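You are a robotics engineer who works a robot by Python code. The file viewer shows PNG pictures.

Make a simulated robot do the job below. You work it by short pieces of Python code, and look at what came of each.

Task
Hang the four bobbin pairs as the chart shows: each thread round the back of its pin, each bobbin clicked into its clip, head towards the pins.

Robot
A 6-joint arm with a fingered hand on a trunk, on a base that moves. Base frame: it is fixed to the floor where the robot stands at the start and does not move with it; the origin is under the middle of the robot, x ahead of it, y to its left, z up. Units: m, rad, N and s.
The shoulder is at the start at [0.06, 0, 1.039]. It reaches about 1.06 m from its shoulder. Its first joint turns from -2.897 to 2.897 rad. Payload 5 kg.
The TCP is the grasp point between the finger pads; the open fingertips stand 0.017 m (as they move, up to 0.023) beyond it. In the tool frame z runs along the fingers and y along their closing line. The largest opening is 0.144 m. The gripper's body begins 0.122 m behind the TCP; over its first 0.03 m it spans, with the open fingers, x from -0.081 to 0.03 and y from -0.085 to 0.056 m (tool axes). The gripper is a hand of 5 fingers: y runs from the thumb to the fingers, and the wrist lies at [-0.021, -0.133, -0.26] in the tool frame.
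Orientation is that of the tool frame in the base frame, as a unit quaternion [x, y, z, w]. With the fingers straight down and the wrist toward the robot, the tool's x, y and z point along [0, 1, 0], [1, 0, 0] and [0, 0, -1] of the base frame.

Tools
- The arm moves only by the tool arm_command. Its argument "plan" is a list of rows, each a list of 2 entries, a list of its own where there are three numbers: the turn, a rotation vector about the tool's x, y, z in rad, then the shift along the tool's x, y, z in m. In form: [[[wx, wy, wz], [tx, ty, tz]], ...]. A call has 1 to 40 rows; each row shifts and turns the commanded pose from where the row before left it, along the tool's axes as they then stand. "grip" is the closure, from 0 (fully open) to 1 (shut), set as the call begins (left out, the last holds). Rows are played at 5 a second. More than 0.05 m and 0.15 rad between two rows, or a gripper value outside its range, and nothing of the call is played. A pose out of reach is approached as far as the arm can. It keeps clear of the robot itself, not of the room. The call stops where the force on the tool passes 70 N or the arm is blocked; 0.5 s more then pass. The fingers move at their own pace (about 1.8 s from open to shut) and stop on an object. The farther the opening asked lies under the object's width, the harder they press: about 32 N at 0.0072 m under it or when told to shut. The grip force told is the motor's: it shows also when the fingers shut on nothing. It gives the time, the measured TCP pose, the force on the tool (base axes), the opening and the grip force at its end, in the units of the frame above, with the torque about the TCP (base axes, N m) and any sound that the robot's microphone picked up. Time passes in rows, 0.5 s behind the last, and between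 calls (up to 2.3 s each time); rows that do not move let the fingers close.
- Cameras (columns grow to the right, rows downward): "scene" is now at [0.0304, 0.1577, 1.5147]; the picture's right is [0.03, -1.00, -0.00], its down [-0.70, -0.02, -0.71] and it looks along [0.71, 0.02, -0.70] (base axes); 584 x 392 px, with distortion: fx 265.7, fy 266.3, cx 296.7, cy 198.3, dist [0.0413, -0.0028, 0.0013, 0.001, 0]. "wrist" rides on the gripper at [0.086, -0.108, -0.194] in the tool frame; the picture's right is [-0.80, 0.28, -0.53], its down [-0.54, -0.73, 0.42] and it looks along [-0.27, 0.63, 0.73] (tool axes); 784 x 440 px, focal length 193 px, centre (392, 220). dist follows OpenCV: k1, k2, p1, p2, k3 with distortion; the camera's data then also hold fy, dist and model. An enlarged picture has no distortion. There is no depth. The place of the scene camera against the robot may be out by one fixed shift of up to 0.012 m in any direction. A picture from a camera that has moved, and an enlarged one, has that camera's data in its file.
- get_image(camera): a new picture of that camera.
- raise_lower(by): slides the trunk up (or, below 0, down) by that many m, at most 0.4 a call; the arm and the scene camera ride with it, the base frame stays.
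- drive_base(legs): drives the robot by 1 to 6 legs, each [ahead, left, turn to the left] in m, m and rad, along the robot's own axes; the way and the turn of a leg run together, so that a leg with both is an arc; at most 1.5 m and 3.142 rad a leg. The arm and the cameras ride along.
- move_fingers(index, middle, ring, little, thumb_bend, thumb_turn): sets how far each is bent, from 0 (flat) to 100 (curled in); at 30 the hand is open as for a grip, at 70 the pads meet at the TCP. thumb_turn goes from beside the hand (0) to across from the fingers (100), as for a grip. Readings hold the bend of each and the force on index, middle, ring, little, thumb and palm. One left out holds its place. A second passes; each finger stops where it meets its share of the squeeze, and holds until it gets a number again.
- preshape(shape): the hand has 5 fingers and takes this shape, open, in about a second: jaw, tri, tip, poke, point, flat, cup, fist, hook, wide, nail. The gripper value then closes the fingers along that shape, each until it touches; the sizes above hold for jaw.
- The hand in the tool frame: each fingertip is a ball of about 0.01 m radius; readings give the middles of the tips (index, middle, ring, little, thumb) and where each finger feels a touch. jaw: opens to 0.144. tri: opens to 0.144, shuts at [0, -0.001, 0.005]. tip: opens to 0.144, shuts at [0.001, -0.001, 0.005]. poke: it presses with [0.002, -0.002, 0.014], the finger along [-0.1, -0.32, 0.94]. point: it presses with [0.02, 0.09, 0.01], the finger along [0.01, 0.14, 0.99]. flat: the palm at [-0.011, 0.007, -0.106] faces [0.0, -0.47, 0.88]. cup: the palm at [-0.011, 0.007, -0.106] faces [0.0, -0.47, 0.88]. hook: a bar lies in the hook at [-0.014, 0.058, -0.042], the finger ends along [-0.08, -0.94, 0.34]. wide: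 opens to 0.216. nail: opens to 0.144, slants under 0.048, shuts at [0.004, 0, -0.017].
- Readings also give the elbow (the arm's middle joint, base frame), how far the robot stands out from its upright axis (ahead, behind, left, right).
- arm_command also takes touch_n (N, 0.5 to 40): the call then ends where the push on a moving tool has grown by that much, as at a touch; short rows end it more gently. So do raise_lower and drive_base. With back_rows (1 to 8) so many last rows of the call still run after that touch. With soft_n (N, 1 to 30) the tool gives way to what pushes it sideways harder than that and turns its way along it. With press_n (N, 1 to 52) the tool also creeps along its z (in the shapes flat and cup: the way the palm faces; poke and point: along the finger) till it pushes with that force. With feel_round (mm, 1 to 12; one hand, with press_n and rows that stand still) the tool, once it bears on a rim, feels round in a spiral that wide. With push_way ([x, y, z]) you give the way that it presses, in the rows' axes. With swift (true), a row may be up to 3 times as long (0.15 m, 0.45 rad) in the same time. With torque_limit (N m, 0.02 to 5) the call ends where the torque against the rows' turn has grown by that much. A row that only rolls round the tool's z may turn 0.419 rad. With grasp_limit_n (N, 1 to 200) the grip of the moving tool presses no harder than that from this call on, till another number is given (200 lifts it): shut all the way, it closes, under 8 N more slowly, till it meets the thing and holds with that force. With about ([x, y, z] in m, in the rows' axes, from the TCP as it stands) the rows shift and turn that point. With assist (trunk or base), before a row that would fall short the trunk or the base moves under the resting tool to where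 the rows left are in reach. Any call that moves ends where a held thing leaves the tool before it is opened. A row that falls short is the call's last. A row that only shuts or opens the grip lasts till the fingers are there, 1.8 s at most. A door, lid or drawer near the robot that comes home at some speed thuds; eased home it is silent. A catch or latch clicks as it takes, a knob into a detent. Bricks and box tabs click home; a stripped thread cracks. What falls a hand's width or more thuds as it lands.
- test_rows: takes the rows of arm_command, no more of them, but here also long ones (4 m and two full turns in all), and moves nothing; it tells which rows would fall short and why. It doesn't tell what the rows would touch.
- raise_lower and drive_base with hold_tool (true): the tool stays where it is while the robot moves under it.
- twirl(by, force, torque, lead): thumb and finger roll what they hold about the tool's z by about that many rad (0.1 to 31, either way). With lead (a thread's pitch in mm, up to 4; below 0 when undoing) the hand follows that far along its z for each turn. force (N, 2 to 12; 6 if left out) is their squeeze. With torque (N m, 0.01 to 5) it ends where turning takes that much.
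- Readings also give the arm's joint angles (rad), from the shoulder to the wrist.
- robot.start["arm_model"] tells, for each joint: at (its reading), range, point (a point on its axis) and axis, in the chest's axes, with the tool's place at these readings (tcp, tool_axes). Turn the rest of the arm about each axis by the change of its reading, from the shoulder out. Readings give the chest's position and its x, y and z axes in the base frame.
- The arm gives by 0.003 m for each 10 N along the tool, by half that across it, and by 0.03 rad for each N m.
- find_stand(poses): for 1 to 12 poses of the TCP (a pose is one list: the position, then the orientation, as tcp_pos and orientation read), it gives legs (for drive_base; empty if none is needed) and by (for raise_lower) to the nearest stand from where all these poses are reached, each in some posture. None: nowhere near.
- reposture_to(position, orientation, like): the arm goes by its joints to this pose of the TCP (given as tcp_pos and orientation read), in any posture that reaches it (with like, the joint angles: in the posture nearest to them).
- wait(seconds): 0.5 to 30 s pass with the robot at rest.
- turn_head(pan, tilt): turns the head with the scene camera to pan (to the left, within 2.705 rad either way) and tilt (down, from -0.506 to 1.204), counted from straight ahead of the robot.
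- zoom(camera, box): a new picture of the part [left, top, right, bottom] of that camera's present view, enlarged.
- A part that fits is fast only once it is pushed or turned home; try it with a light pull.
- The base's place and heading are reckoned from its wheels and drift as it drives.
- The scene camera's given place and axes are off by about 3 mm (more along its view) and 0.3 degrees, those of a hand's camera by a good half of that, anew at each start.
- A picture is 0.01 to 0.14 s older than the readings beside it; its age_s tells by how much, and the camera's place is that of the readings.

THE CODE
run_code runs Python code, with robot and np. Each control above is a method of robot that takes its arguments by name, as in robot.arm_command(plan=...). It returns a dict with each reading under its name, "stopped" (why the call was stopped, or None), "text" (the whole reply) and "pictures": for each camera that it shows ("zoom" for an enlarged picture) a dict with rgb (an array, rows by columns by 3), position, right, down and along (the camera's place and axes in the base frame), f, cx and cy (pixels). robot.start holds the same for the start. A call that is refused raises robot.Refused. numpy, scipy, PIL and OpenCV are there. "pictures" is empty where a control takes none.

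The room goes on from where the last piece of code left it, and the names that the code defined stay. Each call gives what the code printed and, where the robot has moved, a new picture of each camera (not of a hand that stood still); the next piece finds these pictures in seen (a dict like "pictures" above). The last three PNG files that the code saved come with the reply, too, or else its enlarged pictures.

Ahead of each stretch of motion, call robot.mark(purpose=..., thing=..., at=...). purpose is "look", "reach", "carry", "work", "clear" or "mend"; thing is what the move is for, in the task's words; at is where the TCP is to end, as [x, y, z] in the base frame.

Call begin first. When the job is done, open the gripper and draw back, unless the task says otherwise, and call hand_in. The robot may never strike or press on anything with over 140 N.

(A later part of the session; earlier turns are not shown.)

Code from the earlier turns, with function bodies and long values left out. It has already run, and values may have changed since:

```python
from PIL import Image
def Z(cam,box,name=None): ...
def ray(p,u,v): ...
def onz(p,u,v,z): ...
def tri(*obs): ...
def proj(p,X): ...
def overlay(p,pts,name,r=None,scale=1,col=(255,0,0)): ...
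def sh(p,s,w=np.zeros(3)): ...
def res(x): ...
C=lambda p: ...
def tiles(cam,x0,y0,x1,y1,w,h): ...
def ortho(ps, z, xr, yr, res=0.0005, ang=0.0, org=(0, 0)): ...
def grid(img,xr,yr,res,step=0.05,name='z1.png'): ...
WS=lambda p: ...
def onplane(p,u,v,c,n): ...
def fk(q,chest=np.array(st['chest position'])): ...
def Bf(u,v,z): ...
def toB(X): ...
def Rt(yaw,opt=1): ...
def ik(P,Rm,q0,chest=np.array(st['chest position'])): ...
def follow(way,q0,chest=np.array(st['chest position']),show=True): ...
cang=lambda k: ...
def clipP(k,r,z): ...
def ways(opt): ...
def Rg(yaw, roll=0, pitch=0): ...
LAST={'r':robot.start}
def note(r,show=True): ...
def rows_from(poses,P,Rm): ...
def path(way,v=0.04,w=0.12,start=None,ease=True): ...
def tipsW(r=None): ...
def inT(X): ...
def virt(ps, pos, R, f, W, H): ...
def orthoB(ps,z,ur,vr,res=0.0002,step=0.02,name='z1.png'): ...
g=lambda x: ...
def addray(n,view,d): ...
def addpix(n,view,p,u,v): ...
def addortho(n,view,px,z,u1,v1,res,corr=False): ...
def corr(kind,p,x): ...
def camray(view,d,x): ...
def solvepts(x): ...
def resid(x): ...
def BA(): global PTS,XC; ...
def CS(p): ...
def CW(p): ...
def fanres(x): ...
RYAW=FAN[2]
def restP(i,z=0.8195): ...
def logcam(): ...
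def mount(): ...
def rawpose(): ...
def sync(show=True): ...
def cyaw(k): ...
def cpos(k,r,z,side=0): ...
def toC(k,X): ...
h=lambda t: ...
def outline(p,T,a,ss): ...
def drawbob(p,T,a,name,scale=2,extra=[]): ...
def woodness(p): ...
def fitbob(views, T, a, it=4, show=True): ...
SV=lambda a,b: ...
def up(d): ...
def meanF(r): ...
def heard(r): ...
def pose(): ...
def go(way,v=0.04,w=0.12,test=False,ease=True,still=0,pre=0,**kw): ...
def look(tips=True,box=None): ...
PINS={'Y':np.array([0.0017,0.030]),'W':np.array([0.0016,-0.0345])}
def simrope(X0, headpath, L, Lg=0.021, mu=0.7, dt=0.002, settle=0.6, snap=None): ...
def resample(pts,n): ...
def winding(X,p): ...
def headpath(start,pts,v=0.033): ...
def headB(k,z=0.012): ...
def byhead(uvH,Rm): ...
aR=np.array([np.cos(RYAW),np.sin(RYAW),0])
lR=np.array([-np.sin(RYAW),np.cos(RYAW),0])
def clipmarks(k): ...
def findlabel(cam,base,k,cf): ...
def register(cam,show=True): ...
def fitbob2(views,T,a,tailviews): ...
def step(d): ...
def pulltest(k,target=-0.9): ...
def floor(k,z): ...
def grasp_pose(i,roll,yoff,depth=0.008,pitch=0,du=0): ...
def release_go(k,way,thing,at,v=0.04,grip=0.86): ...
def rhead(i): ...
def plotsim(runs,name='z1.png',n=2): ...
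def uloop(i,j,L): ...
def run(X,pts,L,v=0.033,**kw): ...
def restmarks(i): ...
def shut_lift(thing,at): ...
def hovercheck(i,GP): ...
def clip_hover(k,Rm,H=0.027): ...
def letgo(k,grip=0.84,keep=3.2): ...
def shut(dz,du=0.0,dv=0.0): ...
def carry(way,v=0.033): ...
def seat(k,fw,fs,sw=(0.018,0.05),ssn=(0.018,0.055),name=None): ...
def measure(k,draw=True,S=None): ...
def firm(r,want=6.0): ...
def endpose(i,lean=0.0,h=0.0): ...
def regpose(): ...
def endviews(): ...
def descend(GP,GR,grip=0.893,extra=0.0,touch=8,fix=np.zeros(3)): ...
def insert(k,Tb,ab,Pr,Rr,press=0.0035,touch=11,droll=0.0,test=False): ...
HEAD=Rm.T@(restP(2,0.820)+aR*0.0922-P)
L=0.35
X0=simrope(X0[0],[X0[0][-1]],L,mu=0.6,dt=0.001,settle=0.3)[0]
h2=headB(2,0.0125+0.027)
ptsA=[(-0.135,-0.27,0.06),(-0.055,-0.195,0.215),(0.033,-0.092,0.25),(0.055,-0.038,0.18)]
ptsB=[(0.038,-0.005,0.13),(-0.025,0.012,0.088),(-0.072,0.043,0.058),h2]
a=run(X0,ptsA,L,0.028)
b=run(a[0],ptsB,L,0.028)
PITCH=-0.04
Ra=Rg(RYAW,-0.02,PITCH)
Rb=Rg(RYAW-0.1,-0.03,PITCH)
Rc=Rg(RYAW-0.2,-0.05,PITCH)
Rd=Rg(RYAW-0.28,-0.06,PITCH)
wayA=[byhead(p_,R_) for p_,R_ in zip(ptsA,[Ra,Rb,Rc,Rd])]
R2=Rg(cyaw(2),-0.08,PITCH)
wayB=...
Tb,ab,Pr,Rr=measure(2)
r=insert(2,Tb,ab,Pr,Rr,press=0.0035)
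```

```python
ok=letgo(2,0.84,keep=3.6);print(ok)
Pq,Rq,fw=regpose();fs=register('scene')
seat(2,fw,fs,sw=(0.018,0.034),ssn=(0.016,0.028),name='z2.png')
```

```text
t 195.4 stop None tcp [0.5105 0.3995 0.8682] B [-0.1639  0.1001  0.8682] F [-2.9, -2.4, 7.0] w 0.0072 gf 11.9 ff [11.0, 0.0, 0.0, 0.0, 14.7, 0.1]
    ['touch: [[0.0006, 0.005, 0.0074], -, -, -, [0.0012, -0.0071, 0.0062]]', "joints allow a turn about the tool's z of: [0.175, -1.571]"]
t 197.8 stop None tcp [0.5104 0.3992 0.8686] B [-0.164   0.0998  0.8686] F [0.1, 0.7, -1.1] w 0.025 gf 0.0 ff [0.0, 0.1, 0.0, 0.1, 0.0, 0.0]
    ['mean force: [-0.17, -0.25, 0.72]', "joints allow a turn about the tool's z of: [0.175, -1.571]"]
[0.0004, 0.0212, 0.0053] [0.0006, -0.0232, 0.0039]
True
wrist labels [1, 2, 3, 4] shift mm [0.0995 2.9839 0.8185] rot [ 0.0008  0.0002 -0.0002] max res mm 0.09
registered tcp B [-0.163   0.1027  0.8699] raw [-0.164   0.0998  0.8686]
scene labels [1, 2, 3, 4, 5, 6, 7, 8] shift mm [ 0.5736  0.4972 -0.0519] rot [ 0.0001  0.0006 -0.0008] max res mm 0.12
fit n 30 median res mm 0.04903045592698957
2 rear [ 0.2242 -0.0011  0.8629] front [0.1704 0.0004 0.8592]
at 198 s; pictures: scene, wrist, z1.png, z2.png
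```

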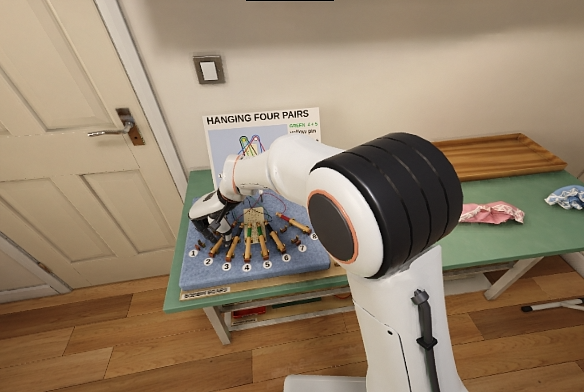

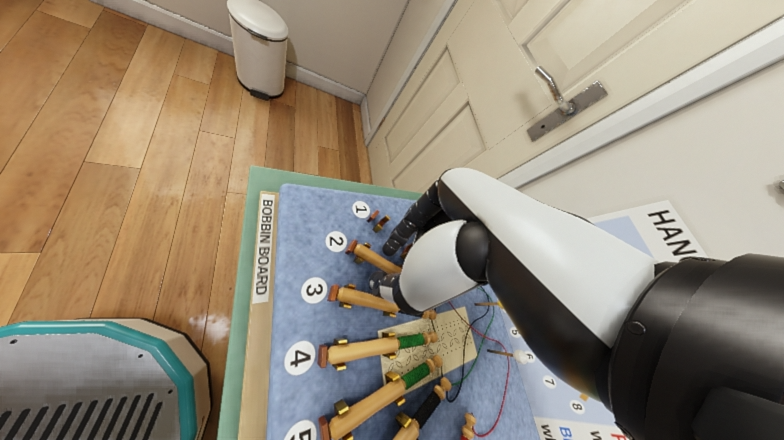

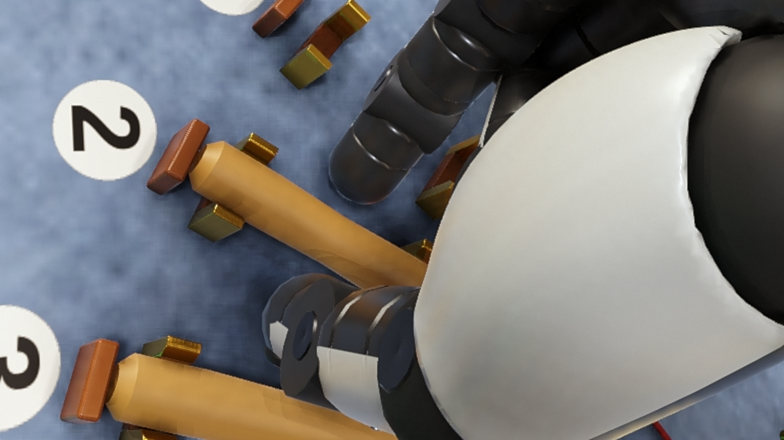

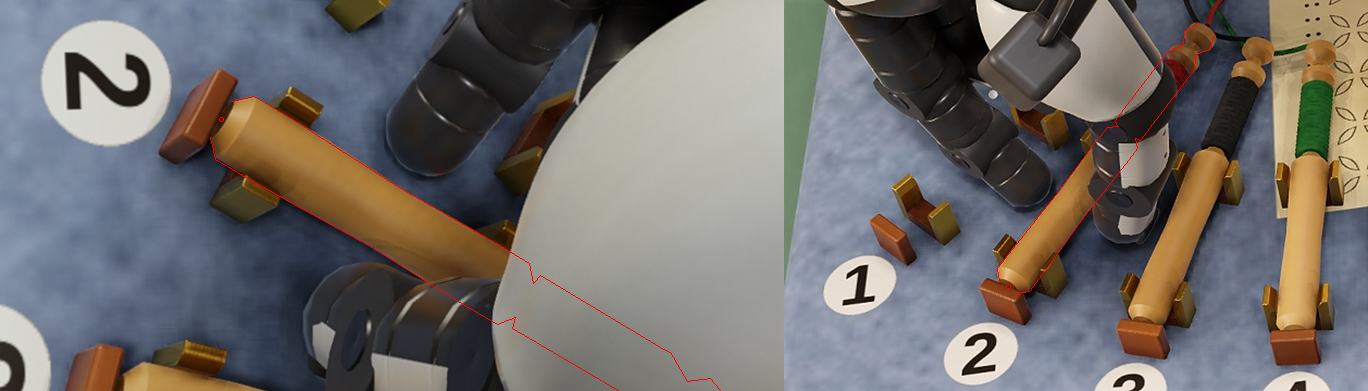

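```python
def tailview(k,fw,fs,name='z1.png'):
    y=cyaw(k);a=np.array([np.cos(y),np.sin(y),0]);M=cpos(k,0.218,0.86)
    bw=fw(robot.get_image(camera='wrist')['pictures']['wrist']);bs=fs(robot.get_image(camera='scene')['pictures']['scene'])
    u,v=proj(bw,M);qa=fw(Z('wrist',[int(u-30),int(v-20),int(u+30),int(v+20)]));u,v=proj(bs,M);qb=fs(Z('scene',[int(u-15),int(v-11),int(u+15),int(v+11)]))
    A=np.array(drawbob(qa,cpos(k,0.2365,0.860),a,None,1,clipmarks(k)));B=np.array(drawbob(qb,cpos(k,0.2365,0.860),a,None,1,clipmarks(k)))
    h=min(len(A),len(B));Image.fromarray(np.hstack([A[:h],B[:h]])).save(name);return qa,qb
qa,qb=tailview(2,fw,fs,'z1.png');tailview(3,fw,fs,'z2.png')
```

```text
at 198 s; pictures: z1.png, z2.png
```

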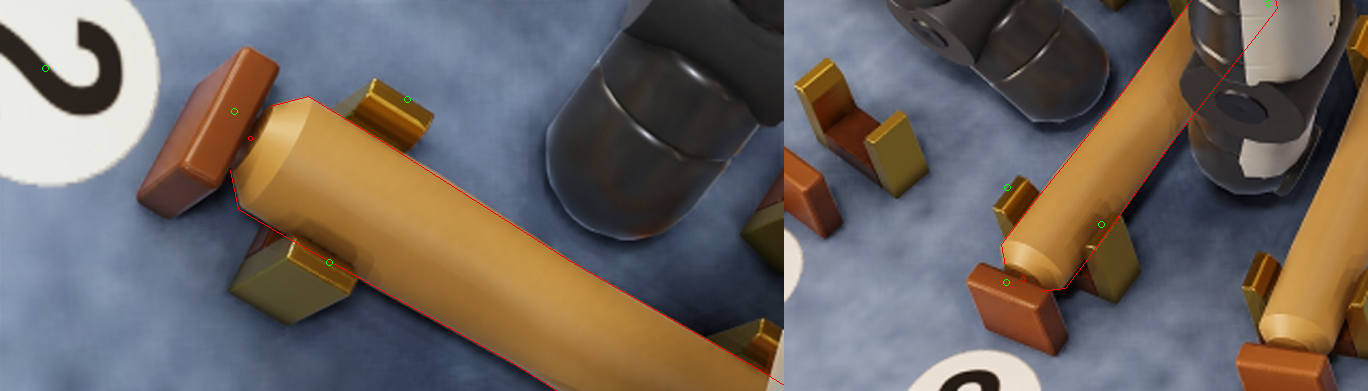

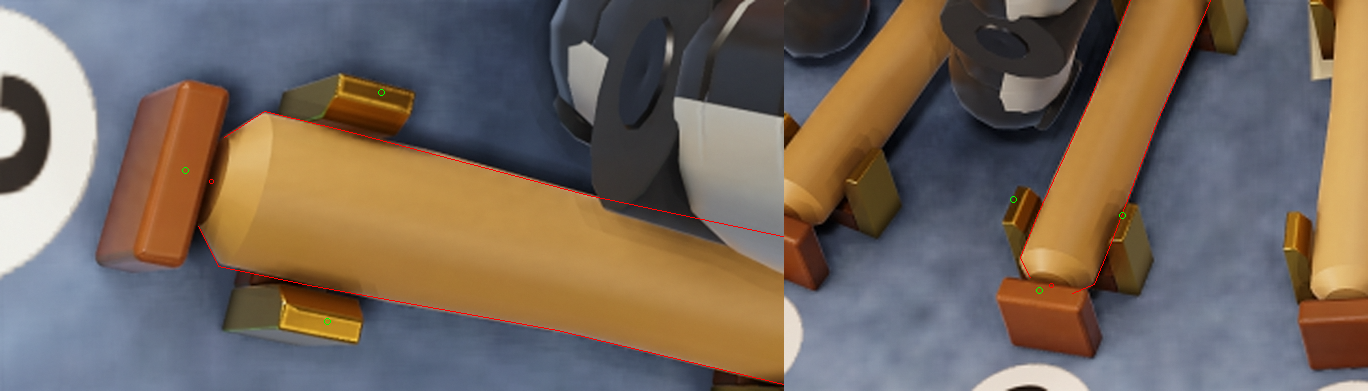

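```python
q0=LAST['r']['joint angles'];P,Rm=pose()
PITCH=-0.13
GP,GR=grasp_pose(6,0.02,0.0017,0.0097,PITCH,0.001)
HEAD_=HEAD.copy();HEAD=GR.T@(restP(6,0.820)+aR*0.0922-GP)
R7=Rg(cyaw(7),-0.04,PITCH)
follow([('rise',P+[0,0,0.04],Rm),('hover',GP+[0,0,0.025],GR),('grasp',GP,GR),('a',*byhead((-0.12,-0.40,0.05),GR)),('b',*byhead((-0.05,-0.25,0.12),Rg(0.4,0,PITCH))),('h',*clip_hover(7,R7)),('in',*clip_hover(7,R7,0))],q0)
L=0.363;U0=uloop(5,6,L);h7=headB(7,0.0395);print(h7,headB(8),np.linalg.norm(h7-rhead(5)),np.linalg.norm(headB(7)-rhead(5)))
V=[
 [(-0.135,-0.412,0.03),(-0.09,-0.38,0.10),(-0.06,-0.28,0.13),(-0.06,-0.16,0.10),(-0.075,-0.09,0.06),h7,headB(7)],
 [(-0.13,-0.412,0.03),(-0.03,-0.40,0.12),(0.02,-0.30,0.14),(-0.01,-0.17,0.10),(-0.06,-0.09,0.06),h7,headB(7)],
 [(-0.14,-0.41,0.02),(-0.13,-0.35,0.06),(-0.11,-0.25,0.07),(-0.095,-0.14,0.06),h7,headB(7)],
 [(-0.13,-0.412,0.04),(-0.08,-0.40,0.18),(-0.04,-0.30,0.21),(-0.04,-0.17,0.13),(-0.07,-0.09,0.065),h7,headB(7)],
]
R=[run(U0,p_,L,0.03) for p_ in V];plotsim(R,'z1.png')
```

```text
rise     [-0.59  0.32  0.    1.8   0.38  0.72 -1.19] err 0.0000 dq 0.05 elbow [0.18 0.08 1.36] wr [0.49 0.29 1.18]
hover    [ 0.41  0.64  0.    1.52 -0.1   1.82 -2.86] err 0.0000 dq 0.19 elbow [ 0.28 -0.1   1.3 ] wr [ 0.61 -0.24  1.11]
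grasp    [ 0.41  0.67  0.    1.53 -0.08  1.76 -2.86] err 0.0000 dq 0.03 elbow [ 0.29 -0.1   1.29] wr [ 0.61 -0.24  1.08]
a        [ 0.38  0.61  0.    1.42 -0.15  1.95 -2.84] err 0.0000 dq 0.10 elbow [ 0.28 -0.09  1.31] wr [ 0.64 -0.23  1.16]
b        [ 0.09  0.64  0.    1.19 -0.24  2.15 -2.79] err 0.0000 dq 0.08 elbow [ 0.3  -0.02  1.3 ] wr [ 0.71 -0.06  1.23]
h        [-0.23  0.64  0.    1.37 -0.15  1.89 -2.77] err 0.0000 dq 0.08 elbow [0.3  0.05 1.3 ] wr [0.67 0.14 1.16]
in       [-0.23  0.67  0.    1.4  -0.12  1.83 -2.76] err 0.0000 dq 0.03 elbow [0.31 0.06 1.29] wr [0.67 0.14 1.13]
[-0.0858 -0.0586  0.0395] [-0.071  -0.0768  0.012 ] 0.33223959236927136 0.3277604258260896
at 198 s; pictures: z1.png
```

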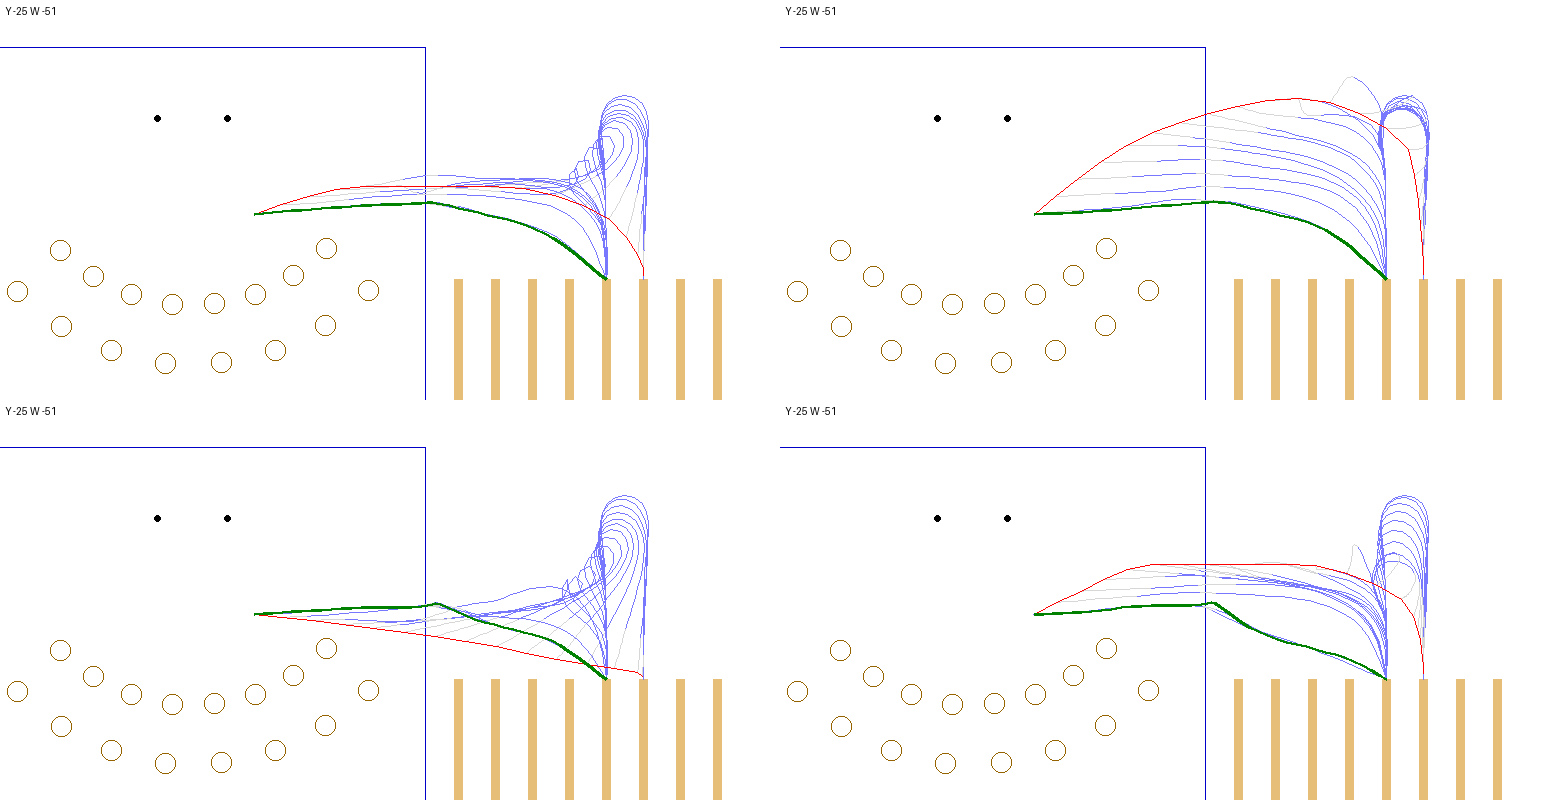

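```python
P,Rm=pose()
Ra=Rg(cyaw(2)+0.03,-0.07,-0.05);Rb=Rg(RYAW-0.04,0.015,PITCH)
way=[(P+[0,0,0.018],Rm),(P+[0.0,-0.006,0.042],Ra),(Bf(-0.2,-0.15,0.925),Rg(-0.05,-0.02,-0.09)),(GP+lR*0.03+aR*0.003+[0,0,0.068],Rb),(GP+[0,0,0.0265],GR)]
ps=go(way,v=0.04,test=True)
for p_,r_ in ps: print(toB(p_))
robot.mark(purpose='reach',thing='first blue bobbin',at=GP.tolist())
r=go(way,v=0.04,grip=0.83);print(r['joint angles'],heard(r))
hovercheck(6,GP)
Z('scene',[205,178,345,270],'z3.png')
```

```text
17 every row is in reach
fingertips at the last pose, as now bent (base frame): [[0.532, -0.098, 0.847], [0.558, -0.122, 0.918], [0.584, -0.121, 0.929], [0.601, -0.12, 0.936], [0.541, -0.142, 0.847]]
[-0.1639  0.0997  0.8858]
[-0.1668  0.0831  0.914 ]
[-0.1724  0.0462  0.9189]
[-0.1777  0.0091  0.9215]
[-0.1829 -0.0282  0.9231]
[-0.1882 -0.0654  0.9241]
[-0.1934 -0.1027  0.9247]
[-0.1986 -0.14    0.925 ]
[-0.2039 -0.1772  0.9247]
[-0.2093 -0.2144  0.9232]
[-0.2146 -0.2516  0.9206]
[-0.2199 -0.2886  0.9168]
[-0.2251 -0.3255  0.9114]
[-0.2299 -0.362   0.9037]
[-0.2337 -0.3951  0.8881]
[-0.235  -0.4087  0.8656]
[-0.2354 -0.414   0.8556]
t 201.7 stop None tcp [ 0.5371 -0.1194  0.8519] B [-0.2332 -0.4149  0.8519] F [0.2, -0.5, 0.0] w 0.0251 gf 0.0 ff [0.1, 0.0, 0.0, 0.0, 0.0, 0.0]
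    ["joints allow a turn about the tool's z of: [1.745, 0.0]"]
[0.417, 0.649, 0.0, 1.506, -0.108, 1.829, -2.868] []
cam-derived tcp [ 0.5355 -0.1203  0.852 ] B [-0.2349 -0.4155  0.852 ] diff [-1.5553 -0.8994  0.1247] rot [-0.0011 -0.      0.0023]
error to hover [-1.5704  0.9237  2.1553]
[[0.0004, 0.0212, 0.0053], [-0.0111, -0.0051, -0.0672], [-0.0353, -0.0106, -0.0783], [-0.0512, -0.0106, -0.088], [0.0006, -0.0232, 0.0039]]
at 202 s; pictures: scene, wrist, z1.png, z2.png, z3.png
```

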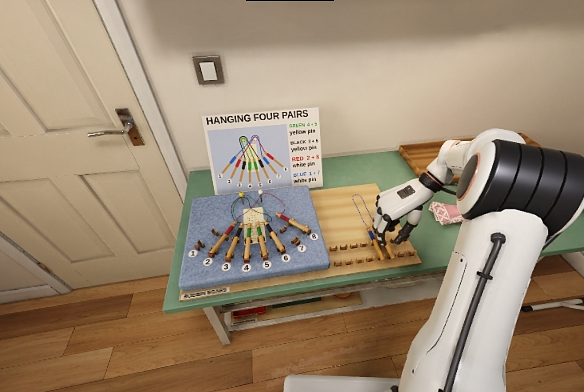

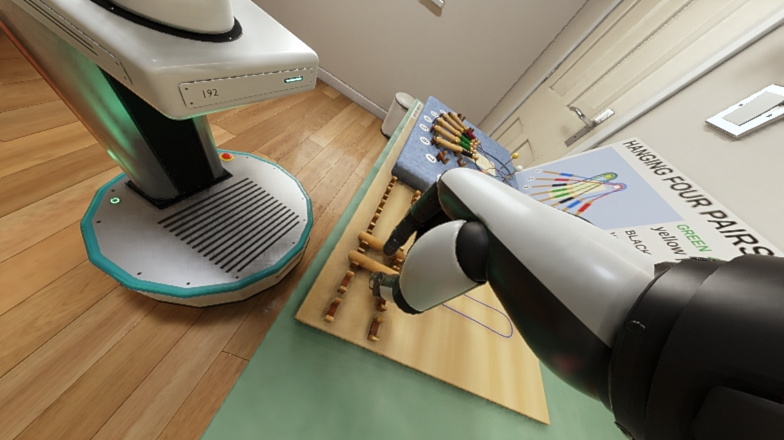

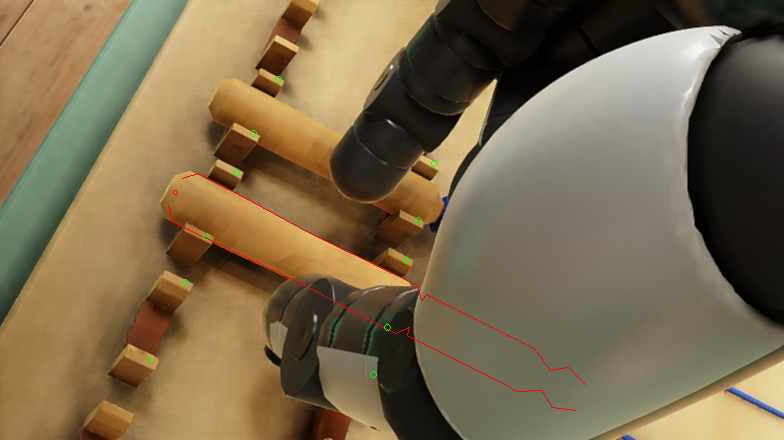

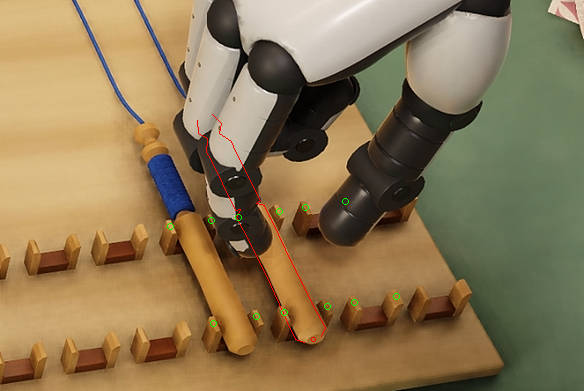

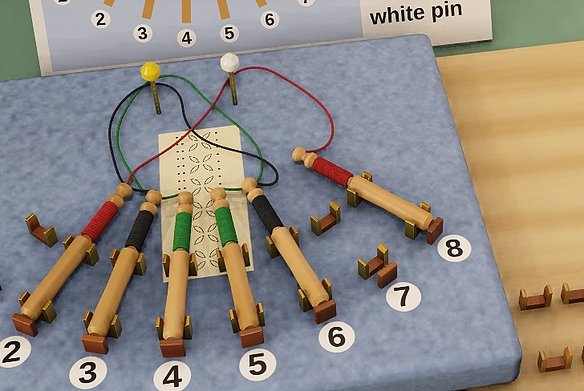

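```python
r=descend(GP,GR,grip=0.893)
```

```text
t 203.8 stop None tcp [ 0.5347 -0.1188  0.8282] B [-0.2354 -0.4139  0.8282] F [-0.7, 0.6, 2.0] w 0.0133 gf 0.0 ff [2.2, 0.1, 0.0, 0.0, 0.0, 0.0]
    ['touch: [[0.0012, 0.022, 0.0043], -, -, -, -]', "joints allow a turn about the tool's z of: [1.745, -0.175]"]
[0.0002, 0.017, 0.0062] [0.0003, -0.0183, 0.004]
cam-derived tcp [ 0.5358 -0.1189  0.8269] B [-0.2344 -0.4141  0.8269] diff [ 1.054  -0.0719 -1.3203] rot [ 0.     -0.0003 -0.0016]
error [-0.475  -0.09    1.5778]
at 204 s; pictures: scene, wrist, z1.png, z2.png
```

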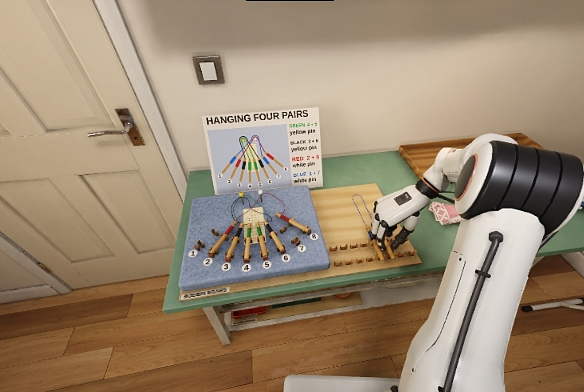

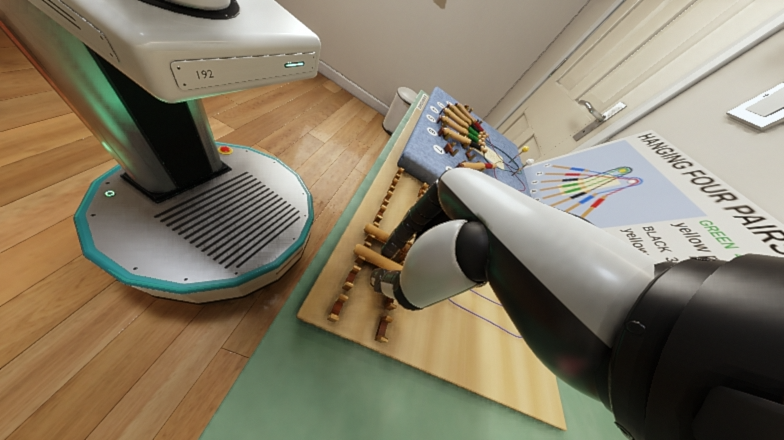

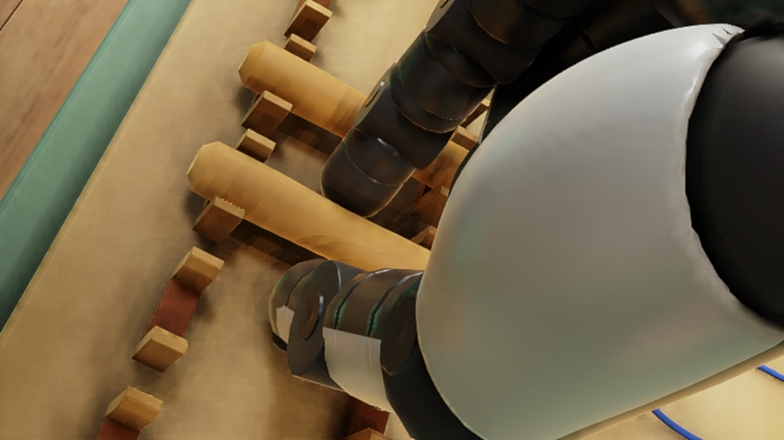

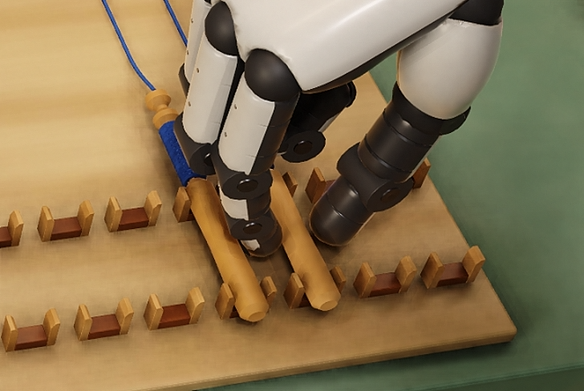

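```python
ok=shut(0.0019,-0.0005,0.0003);print(ok)
P,Rm=pose();HEAD=Rm.T@(restP(6,0.820)+aR*0.0922-P);print(HEAD,P[2]-0.82)
p=Z('wrist',[345,215,445,305],'z1.png')
ts=[CS(t) for t in tiles('scene',335,180,410,240,50,34)]
orthoB(ts,0.8085,(-0.17,0.06),(-0.46,-0.32),res=0.0003,name='z2.png')
```

```text
t 205.5 stop None tcp [ 0.5354 -0.1169  0.8317] B [-0.2344 -0.4121  0.8317] F [-0.2, 2.0, 0.3] w 0.0092 gf 11.9 ff [11.9, 0.1, 0.1, 0.1, 10.0, 0.0]
    ['mean force: [0.0, 1.42, 0.15]', 'touch: [[0.0011, 0.0079, 0.0061], -, -, -, [0.0002, -0.0059, 0.0065]]', "joints allow a turn about the tool's z of: [1.745, -0.175]"]
[0.0001, 0.0148, 0.0063] [-0.0006, -0.0143, 0.0043]
cam-derived tcp [ 0.5354 -0.1171  0.8298] B [-0.2344 -0.4124  0.8298] diff [ 0.0381 -0.2499 -1.8728] rot [-0.0001 -0.0012 -0.0032]
True
[-0.0901 -0.0001 -0.0008] 0.0107635767780343
at 205 s; pictures: scene, wrist, z1.png, z2.png
```

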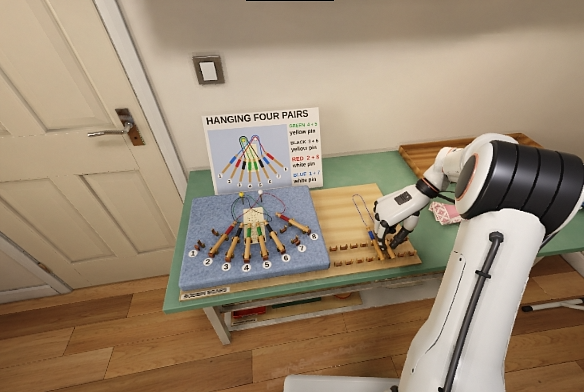

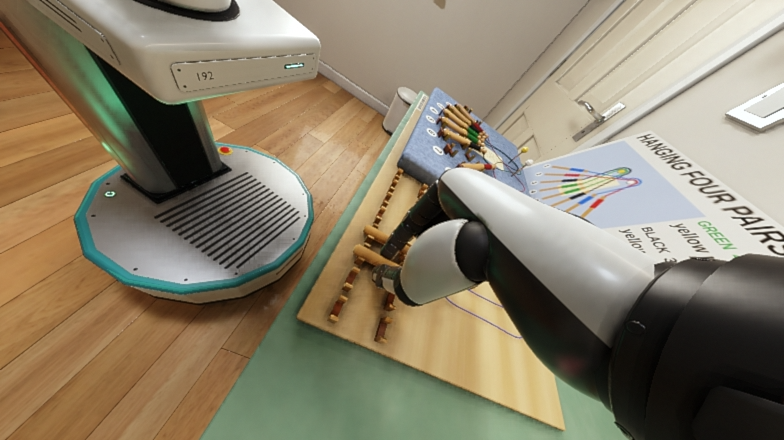

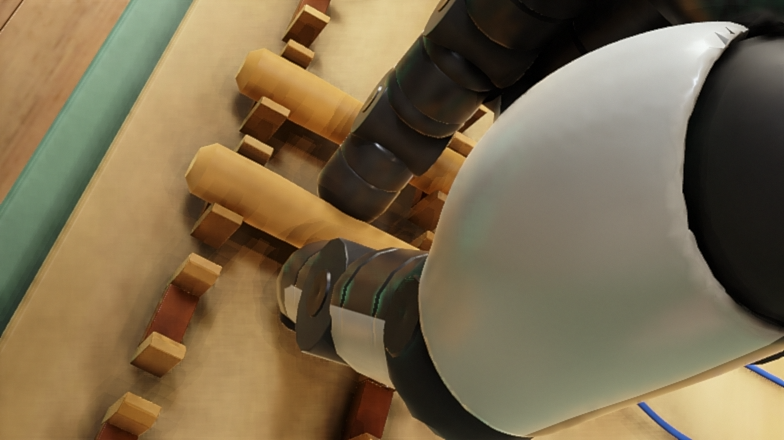

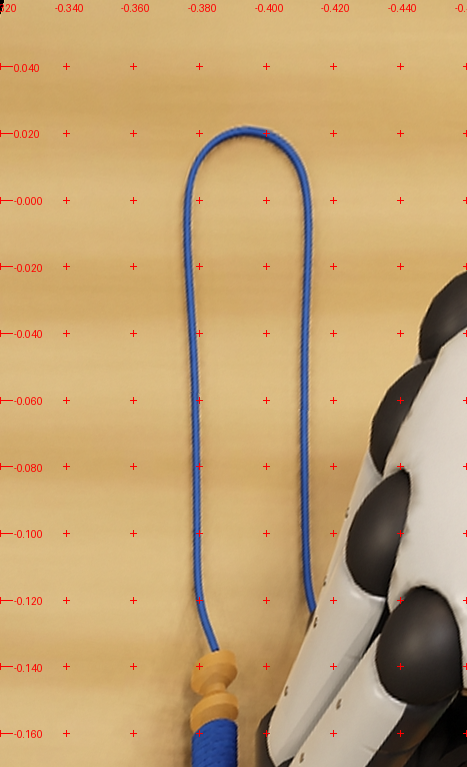

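```python
L=0.355;U0=uloop(5,6,L)
pts=[(-0.13,-0.412,0.04),(-0.055,-0.40,0.15),(-0.015,-0.30,0.17),(-0.03,-0.17,0.115),(-0.068,-0.09,0.064)]
a=run(U0,pts+[h7,headB(7)],L,0.03);plotsim([a],'z3.png',1);XB=a[0]
print(max(np.linalg.norm(a[2]-rhead(5),axis=1)))
R7=Rg(cyaw(7),0.0,PITCH)
ys=[RYAW,RYAW+0.02,RYAW+0.17,RYAW+0.38,cyaw(7)-0.04]
way=[byhead(p_,Rg(y_,0.01,PITCH)) for p_,y_ in zip(pts,ys)]+[clip_hover(7,R7)]
qq=follow([('w',a_,b_) for a_,b_ in way],LAST['r']['joint angles'])
```

```text
0.3324071547949143
w        [ 0.39  0.61  0.    1.44 -0.16  1.93 -2.85] err 0.0000 dq 0.09 elbow [ 0.28 -0.09  1.31] wr [ 0.63 -0.24  1.15]
w        [ 0.32  0.73  0.    0.97 -0.38  2.38 -2.91] err 0.0000 dq 0.19 elbow [ 0.31 -0.08  1.28] wr [ 0.7  -0.21  1.26]
w        [ 0.15  0.8   0.    0.8  -0.47  2.53 -2.95] err 0.0000 dq 0.11 elbow [ 0.34 -0.04  1.26] wr [ 0.75 -0.11  1.28]
w        [-0.04  0.74  0.    1.05 -0.31  2.26 -2.87] err 0.0000 dq 0.12 elbow [0.33 0.01 1.27] wr [0.74 0.03 1.23]
w        [-0.16  0.68  0.    1.26 -0.2   2.05 -2.84] err 0.0000 dq 0.12 elbow [0.31 0.04 1.29] wr [0.7  0.11 1.18]
w        [-0.22  0.66  0.    1.35 -0.15  1.94 -2.8 ] err 0.0000 dq 0.06 elbow [0.3  0.05 1.29] wr [0.68 0.14 1.15]
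at 205 s; pictures: z3.png
```

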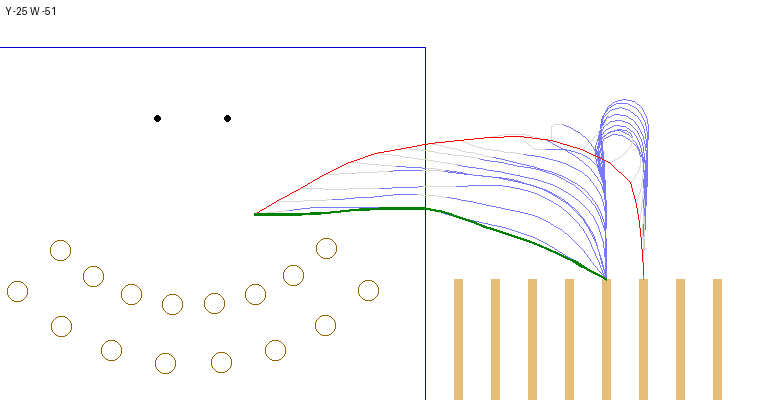

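```python
ys=[RYAW,RYAW,RYAW+0.06,RYAW+0.3,cyaw(7)-0.06]
way=[byhead(p_,Rg(y_,0.005,PITCH)) for p_,y_ in zip(pts,ys)]+[clip_hover(7,R7,0.026)]
robot.mark(purpose='carry',thing='first blue bobbin to clip 7',at=clip_hover(7,R7,0)[0].tolist())
r=carry(way,0.03);print(r['joint angles'],heard(r))
Tb,ab,Pr,Rr=measure(7,S=(SV(0.005,0.026),SV(0.005,0.026)+SV(0.052,0.07)))
Z('wrist',[60,180,520,440],'z3.png')
```

```text
t 211.3 stop None tcp [0.5491 0.1942 0.8962] B [-0.1637 -0.1088  0.8962] F [0.0, 0.3, -1.2] w 0.007 gf 11.9 ff [10.8, 0.0, 0.0, 0.0, 10.2, 0.0]
    ['touch: [[0.0012, 0.0076, 0.0065], -, -, -, [0.0008, -0.0064, 0.007]]', "joints allow a turn about the tool's z of: [1.745, -0.175]"]
[-0.213, 0.651, 0.0, 1.372, -0.14, 1.923, -2.805] []
cam-derived tcp [0.5479 0.1948 0.8964] B [-0.1648 -0.108   0.8964] diff [-1.2485  0.6449  0.1595] rot [-0.0006  0.0023  0.0014]
wrist labels [4, 5, 6, 7, 8] shift mm [1.4023 1.2137 0.5125] rot [ 0.0005 -0.0006 -0.0018] max res mm 0.08
scene labels [1, 2, 3, 4, 5, 6, 7, 8] shift mm [ 0.5751  0.5734 -0.0158] rot [ 0.      0.0006 -0.0009] max res mm 0.11
fit n 61 median res mm 0.10933444304090408
tail shift -0.0007
tcp [0.195  0.001  0.8969] tail in tool [0.0407 0.0009 0.0149] axis in tool [-0.9936 -0.0017 -0.1131]
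tail [0.2372 0.002  0.8872] rear [0.2252 0.0019 0.8871] front [0.1712 0.0018 0.8865]
at 212 s; pictures: scene, wrist, z1.png, z2.png, z3.png
```

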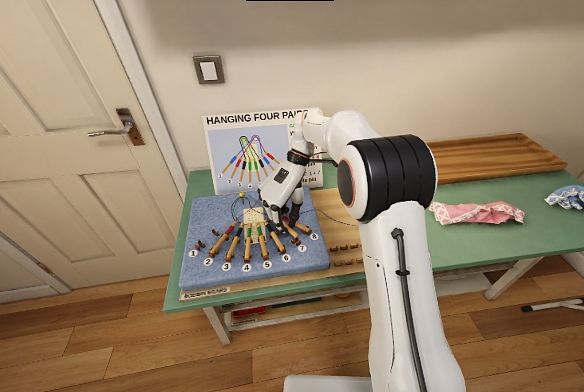

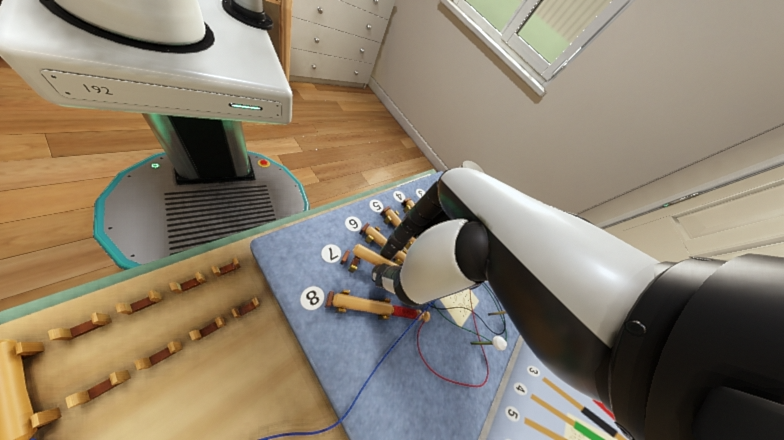

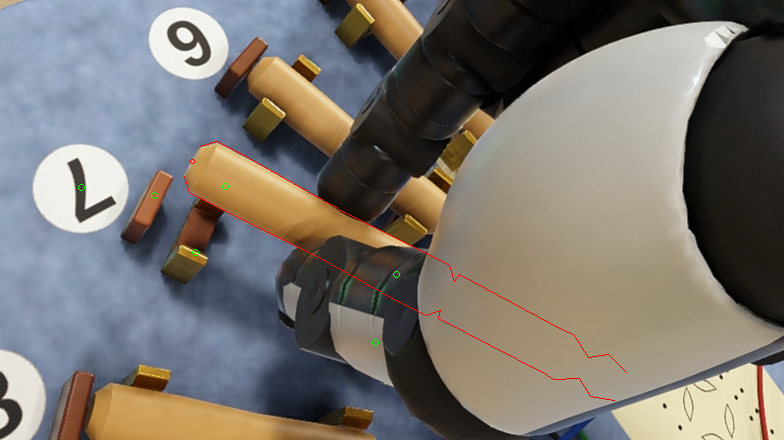

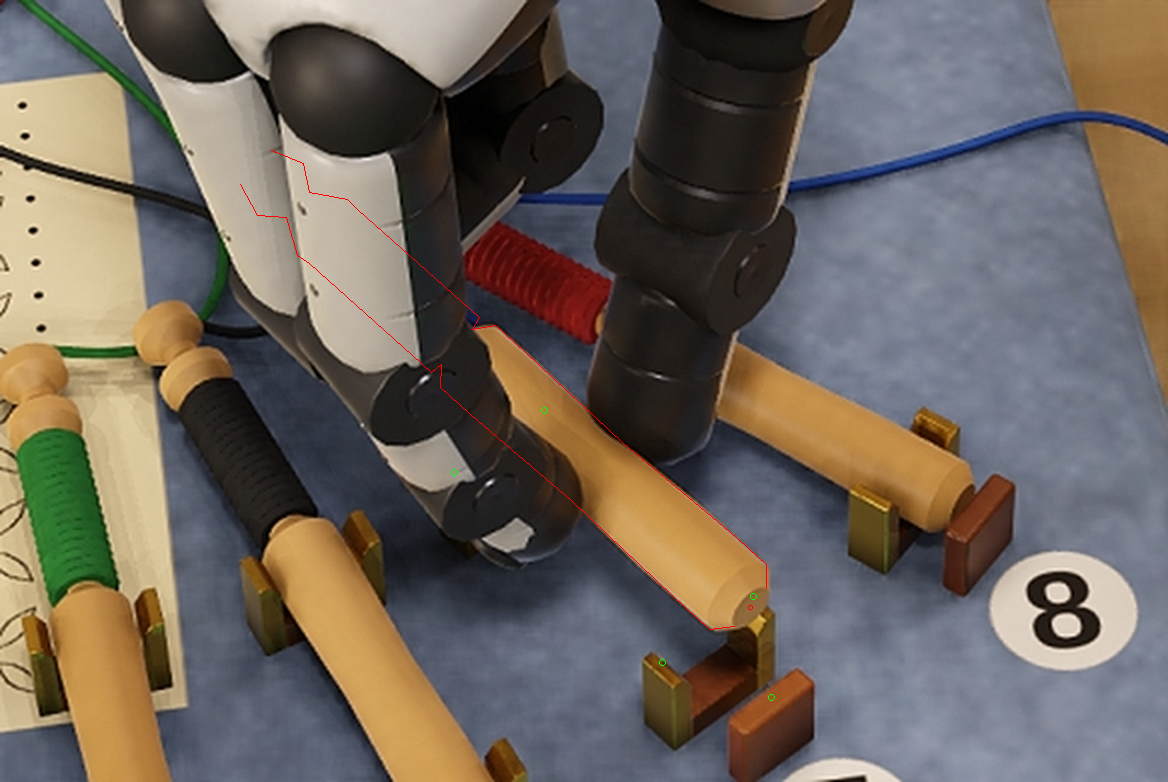

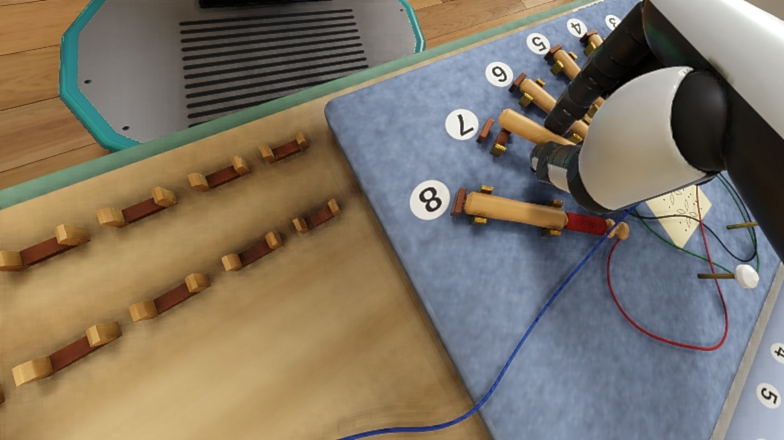

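```python
r=insert(7,Tb,ab,Pr,Rr,press=0.0033)
print(meanF(r),heard(r))
```

```text
correction mm [  2.0034  -0.5423 -26.7729] turn [ 0.0074 -0.0079  0.0026]
t 214.2 stop None tcp [0.5502 0.1935 0.8686] B [-0.1628 -0.1097  0.8686] F [-0.1, -0.5, 5.3] w 0.0071 gf 11.5 ff [12.6, 0.0, 0.1, 0.1, 12.1, 0.0]
    ['mean force: [-1.61, -0.52, 5.28]', 'touch: [[0.0006, 0.0073, 0.0077], -, -, -, [0.0005, -0.0056, 0.0059]]', "joints allow a turn about the tool's z of: [1.571, -0.175]", 'heard: snap']
[-0.209, 0.682, 0.0, 1.388, -0.108, 1.862, -2.812]
cam-derived tcp [0.5497 0.1941 0.8697] B [-0.1632 -0.1091  0.8697] diff [-0.5201  0.5892  1.1388] rot [ 0.0019  0.0035 -0.0001]
[-1.61 -0.52  5.28] ['heard: snap']
at 214 s; pictures: scene, wrist, z1.png, z2.png
```

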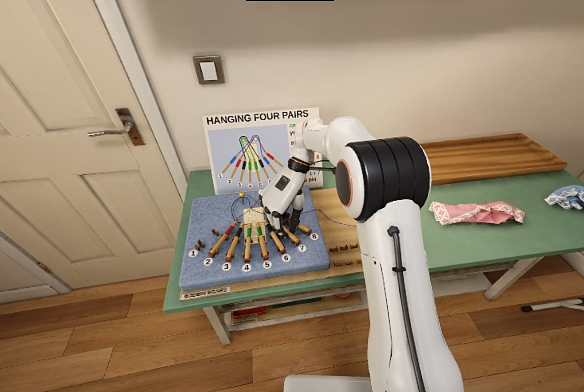

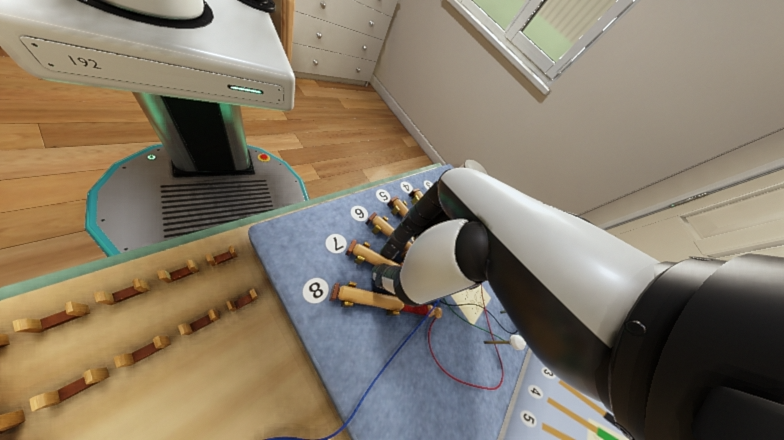

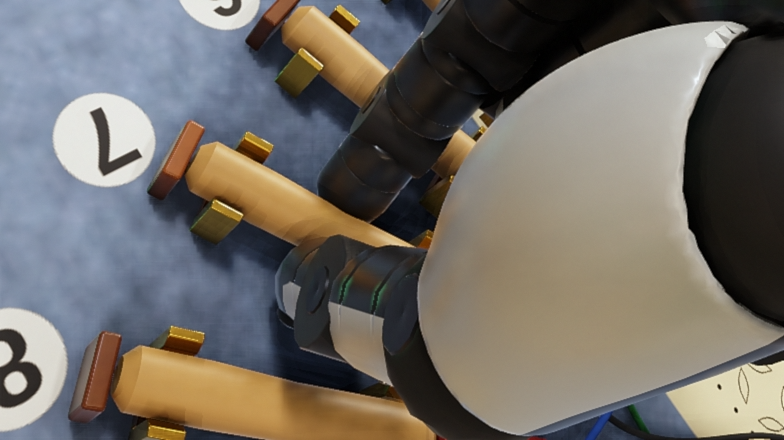

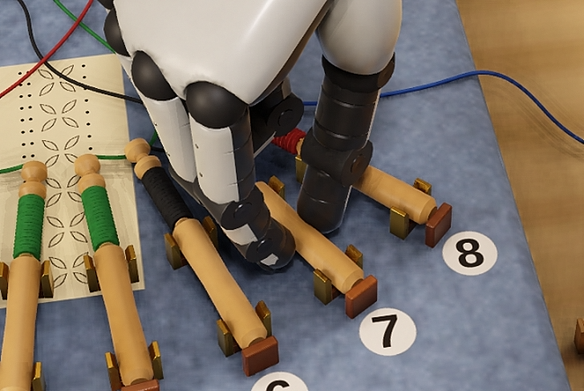

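```python
Pq,Rq,fw=regpose();fs=register('scene')
qa,qb=tailview(7,fw,fs,'z1.png')
seat(7,fw,fs,sw=(0.02,0.03),ssn=(0.02,0.03),name='z2.png')
```

```text
wrist labels [4, 5, 6, 7, 8] shift mm [1.596  0.8717 0.1675] rot [ 0.0002 -0.0007 -0.0009] max res mm 0.07
registered tcp B [-0.1612 -0.1085  0.8699] raw [-0.1628 -0.1097  0.8686]
scene labels [1, 2, 3, 4, 5, 6, 7, 8] shift mm [0.5949 0.5616 0.0362] rot [-0.      0.0005 -0.0009] max res mm 0.11
fit n 20 median res mm 0.17248261906006823
7 rear [ 0.2242 -0.0004  0.8604] front [ 0.1702 -0.      0.8593]
at 214 s; pictures: z1.png, z2.png
```

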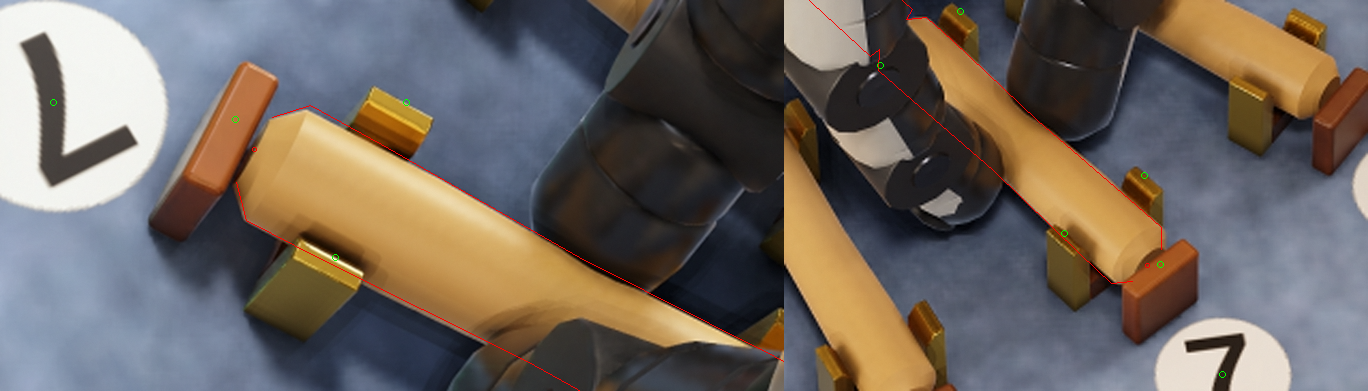

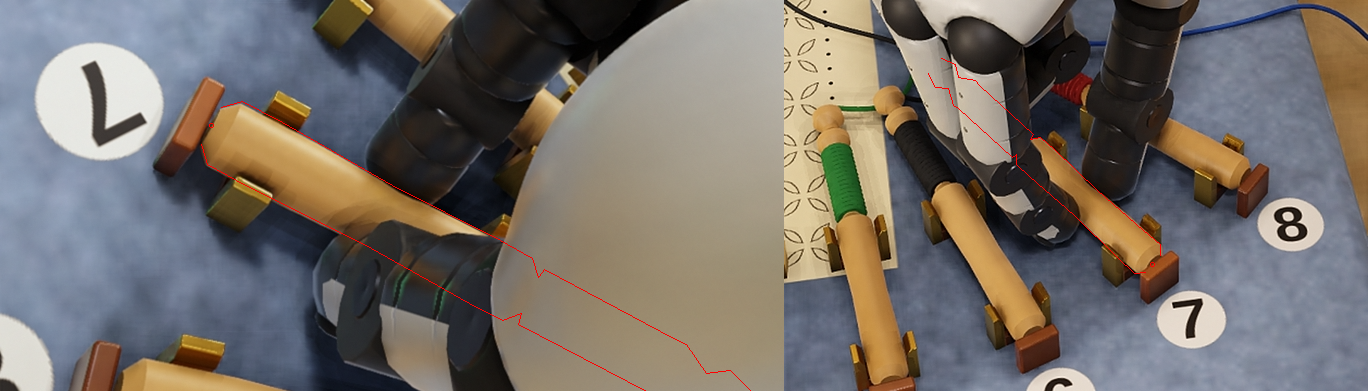

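```python
ok=letgo(7,0.84,keep=3.4);print(ok)
Pq,Rq,fw=regpose();fs=register('scene')
qa,qb=tailview(7,fw,fs,'z2.png')
```

```text
t 214.7 stop None tcp [0.5502 0.1935 0.8686] B [-0.1628 -0.1097  0.8686] F [-0.9, -0.1, 6.0] w 0.0071 gf 12.0 ff [12.5, 0.0, 0.1, 0.1, 12.0, 0.1]
    ['touch: [[0.0012, 0.0083, 0.0065], -, -, -, [0.0015, -0.0061, 0.0059]]', "joints allow a turn about the tool's z of: [1.571, -0.175]"]
t 216.6 stop None tcp [0.5501 0.1933 0.8686] B [-0.1629 -0.1099  0.8686] F [-0.1, -0.2, 0.0] w 0.0218 gf 0.1 ff [0.0, 0.0, 0.0, 0.1, 0.0, 0.0]
    ['mean force: [-0.13, 0.0, 0.75]', "joints allow a turn about the tool's z of: [1.571, -0.175]"]
[0.0015, 0.0228, 0.0062] [-0.0005, -0.023, 0.0043]
True
wrist labels [4, 5, 6, 7, 8] shift mm [1.5436 0.8072 0.1074] rot [ 0.0002 -0.0007 -0.001 ] max res mm 0.07
registered tcp B [-0.1613 -0.1087  0.8699] raw [-0.1629 -0.1099  0.8686]
scene labels [1, 2, 3, 4, 5, 6, 7, 8] shift mm [ 0.5737  0.558  -0.0086] rot [-0.      0.0006 -0.0008] max res mm 0.11
at 217 s; pictures: scene, wrist, z1.png, z2.png
```

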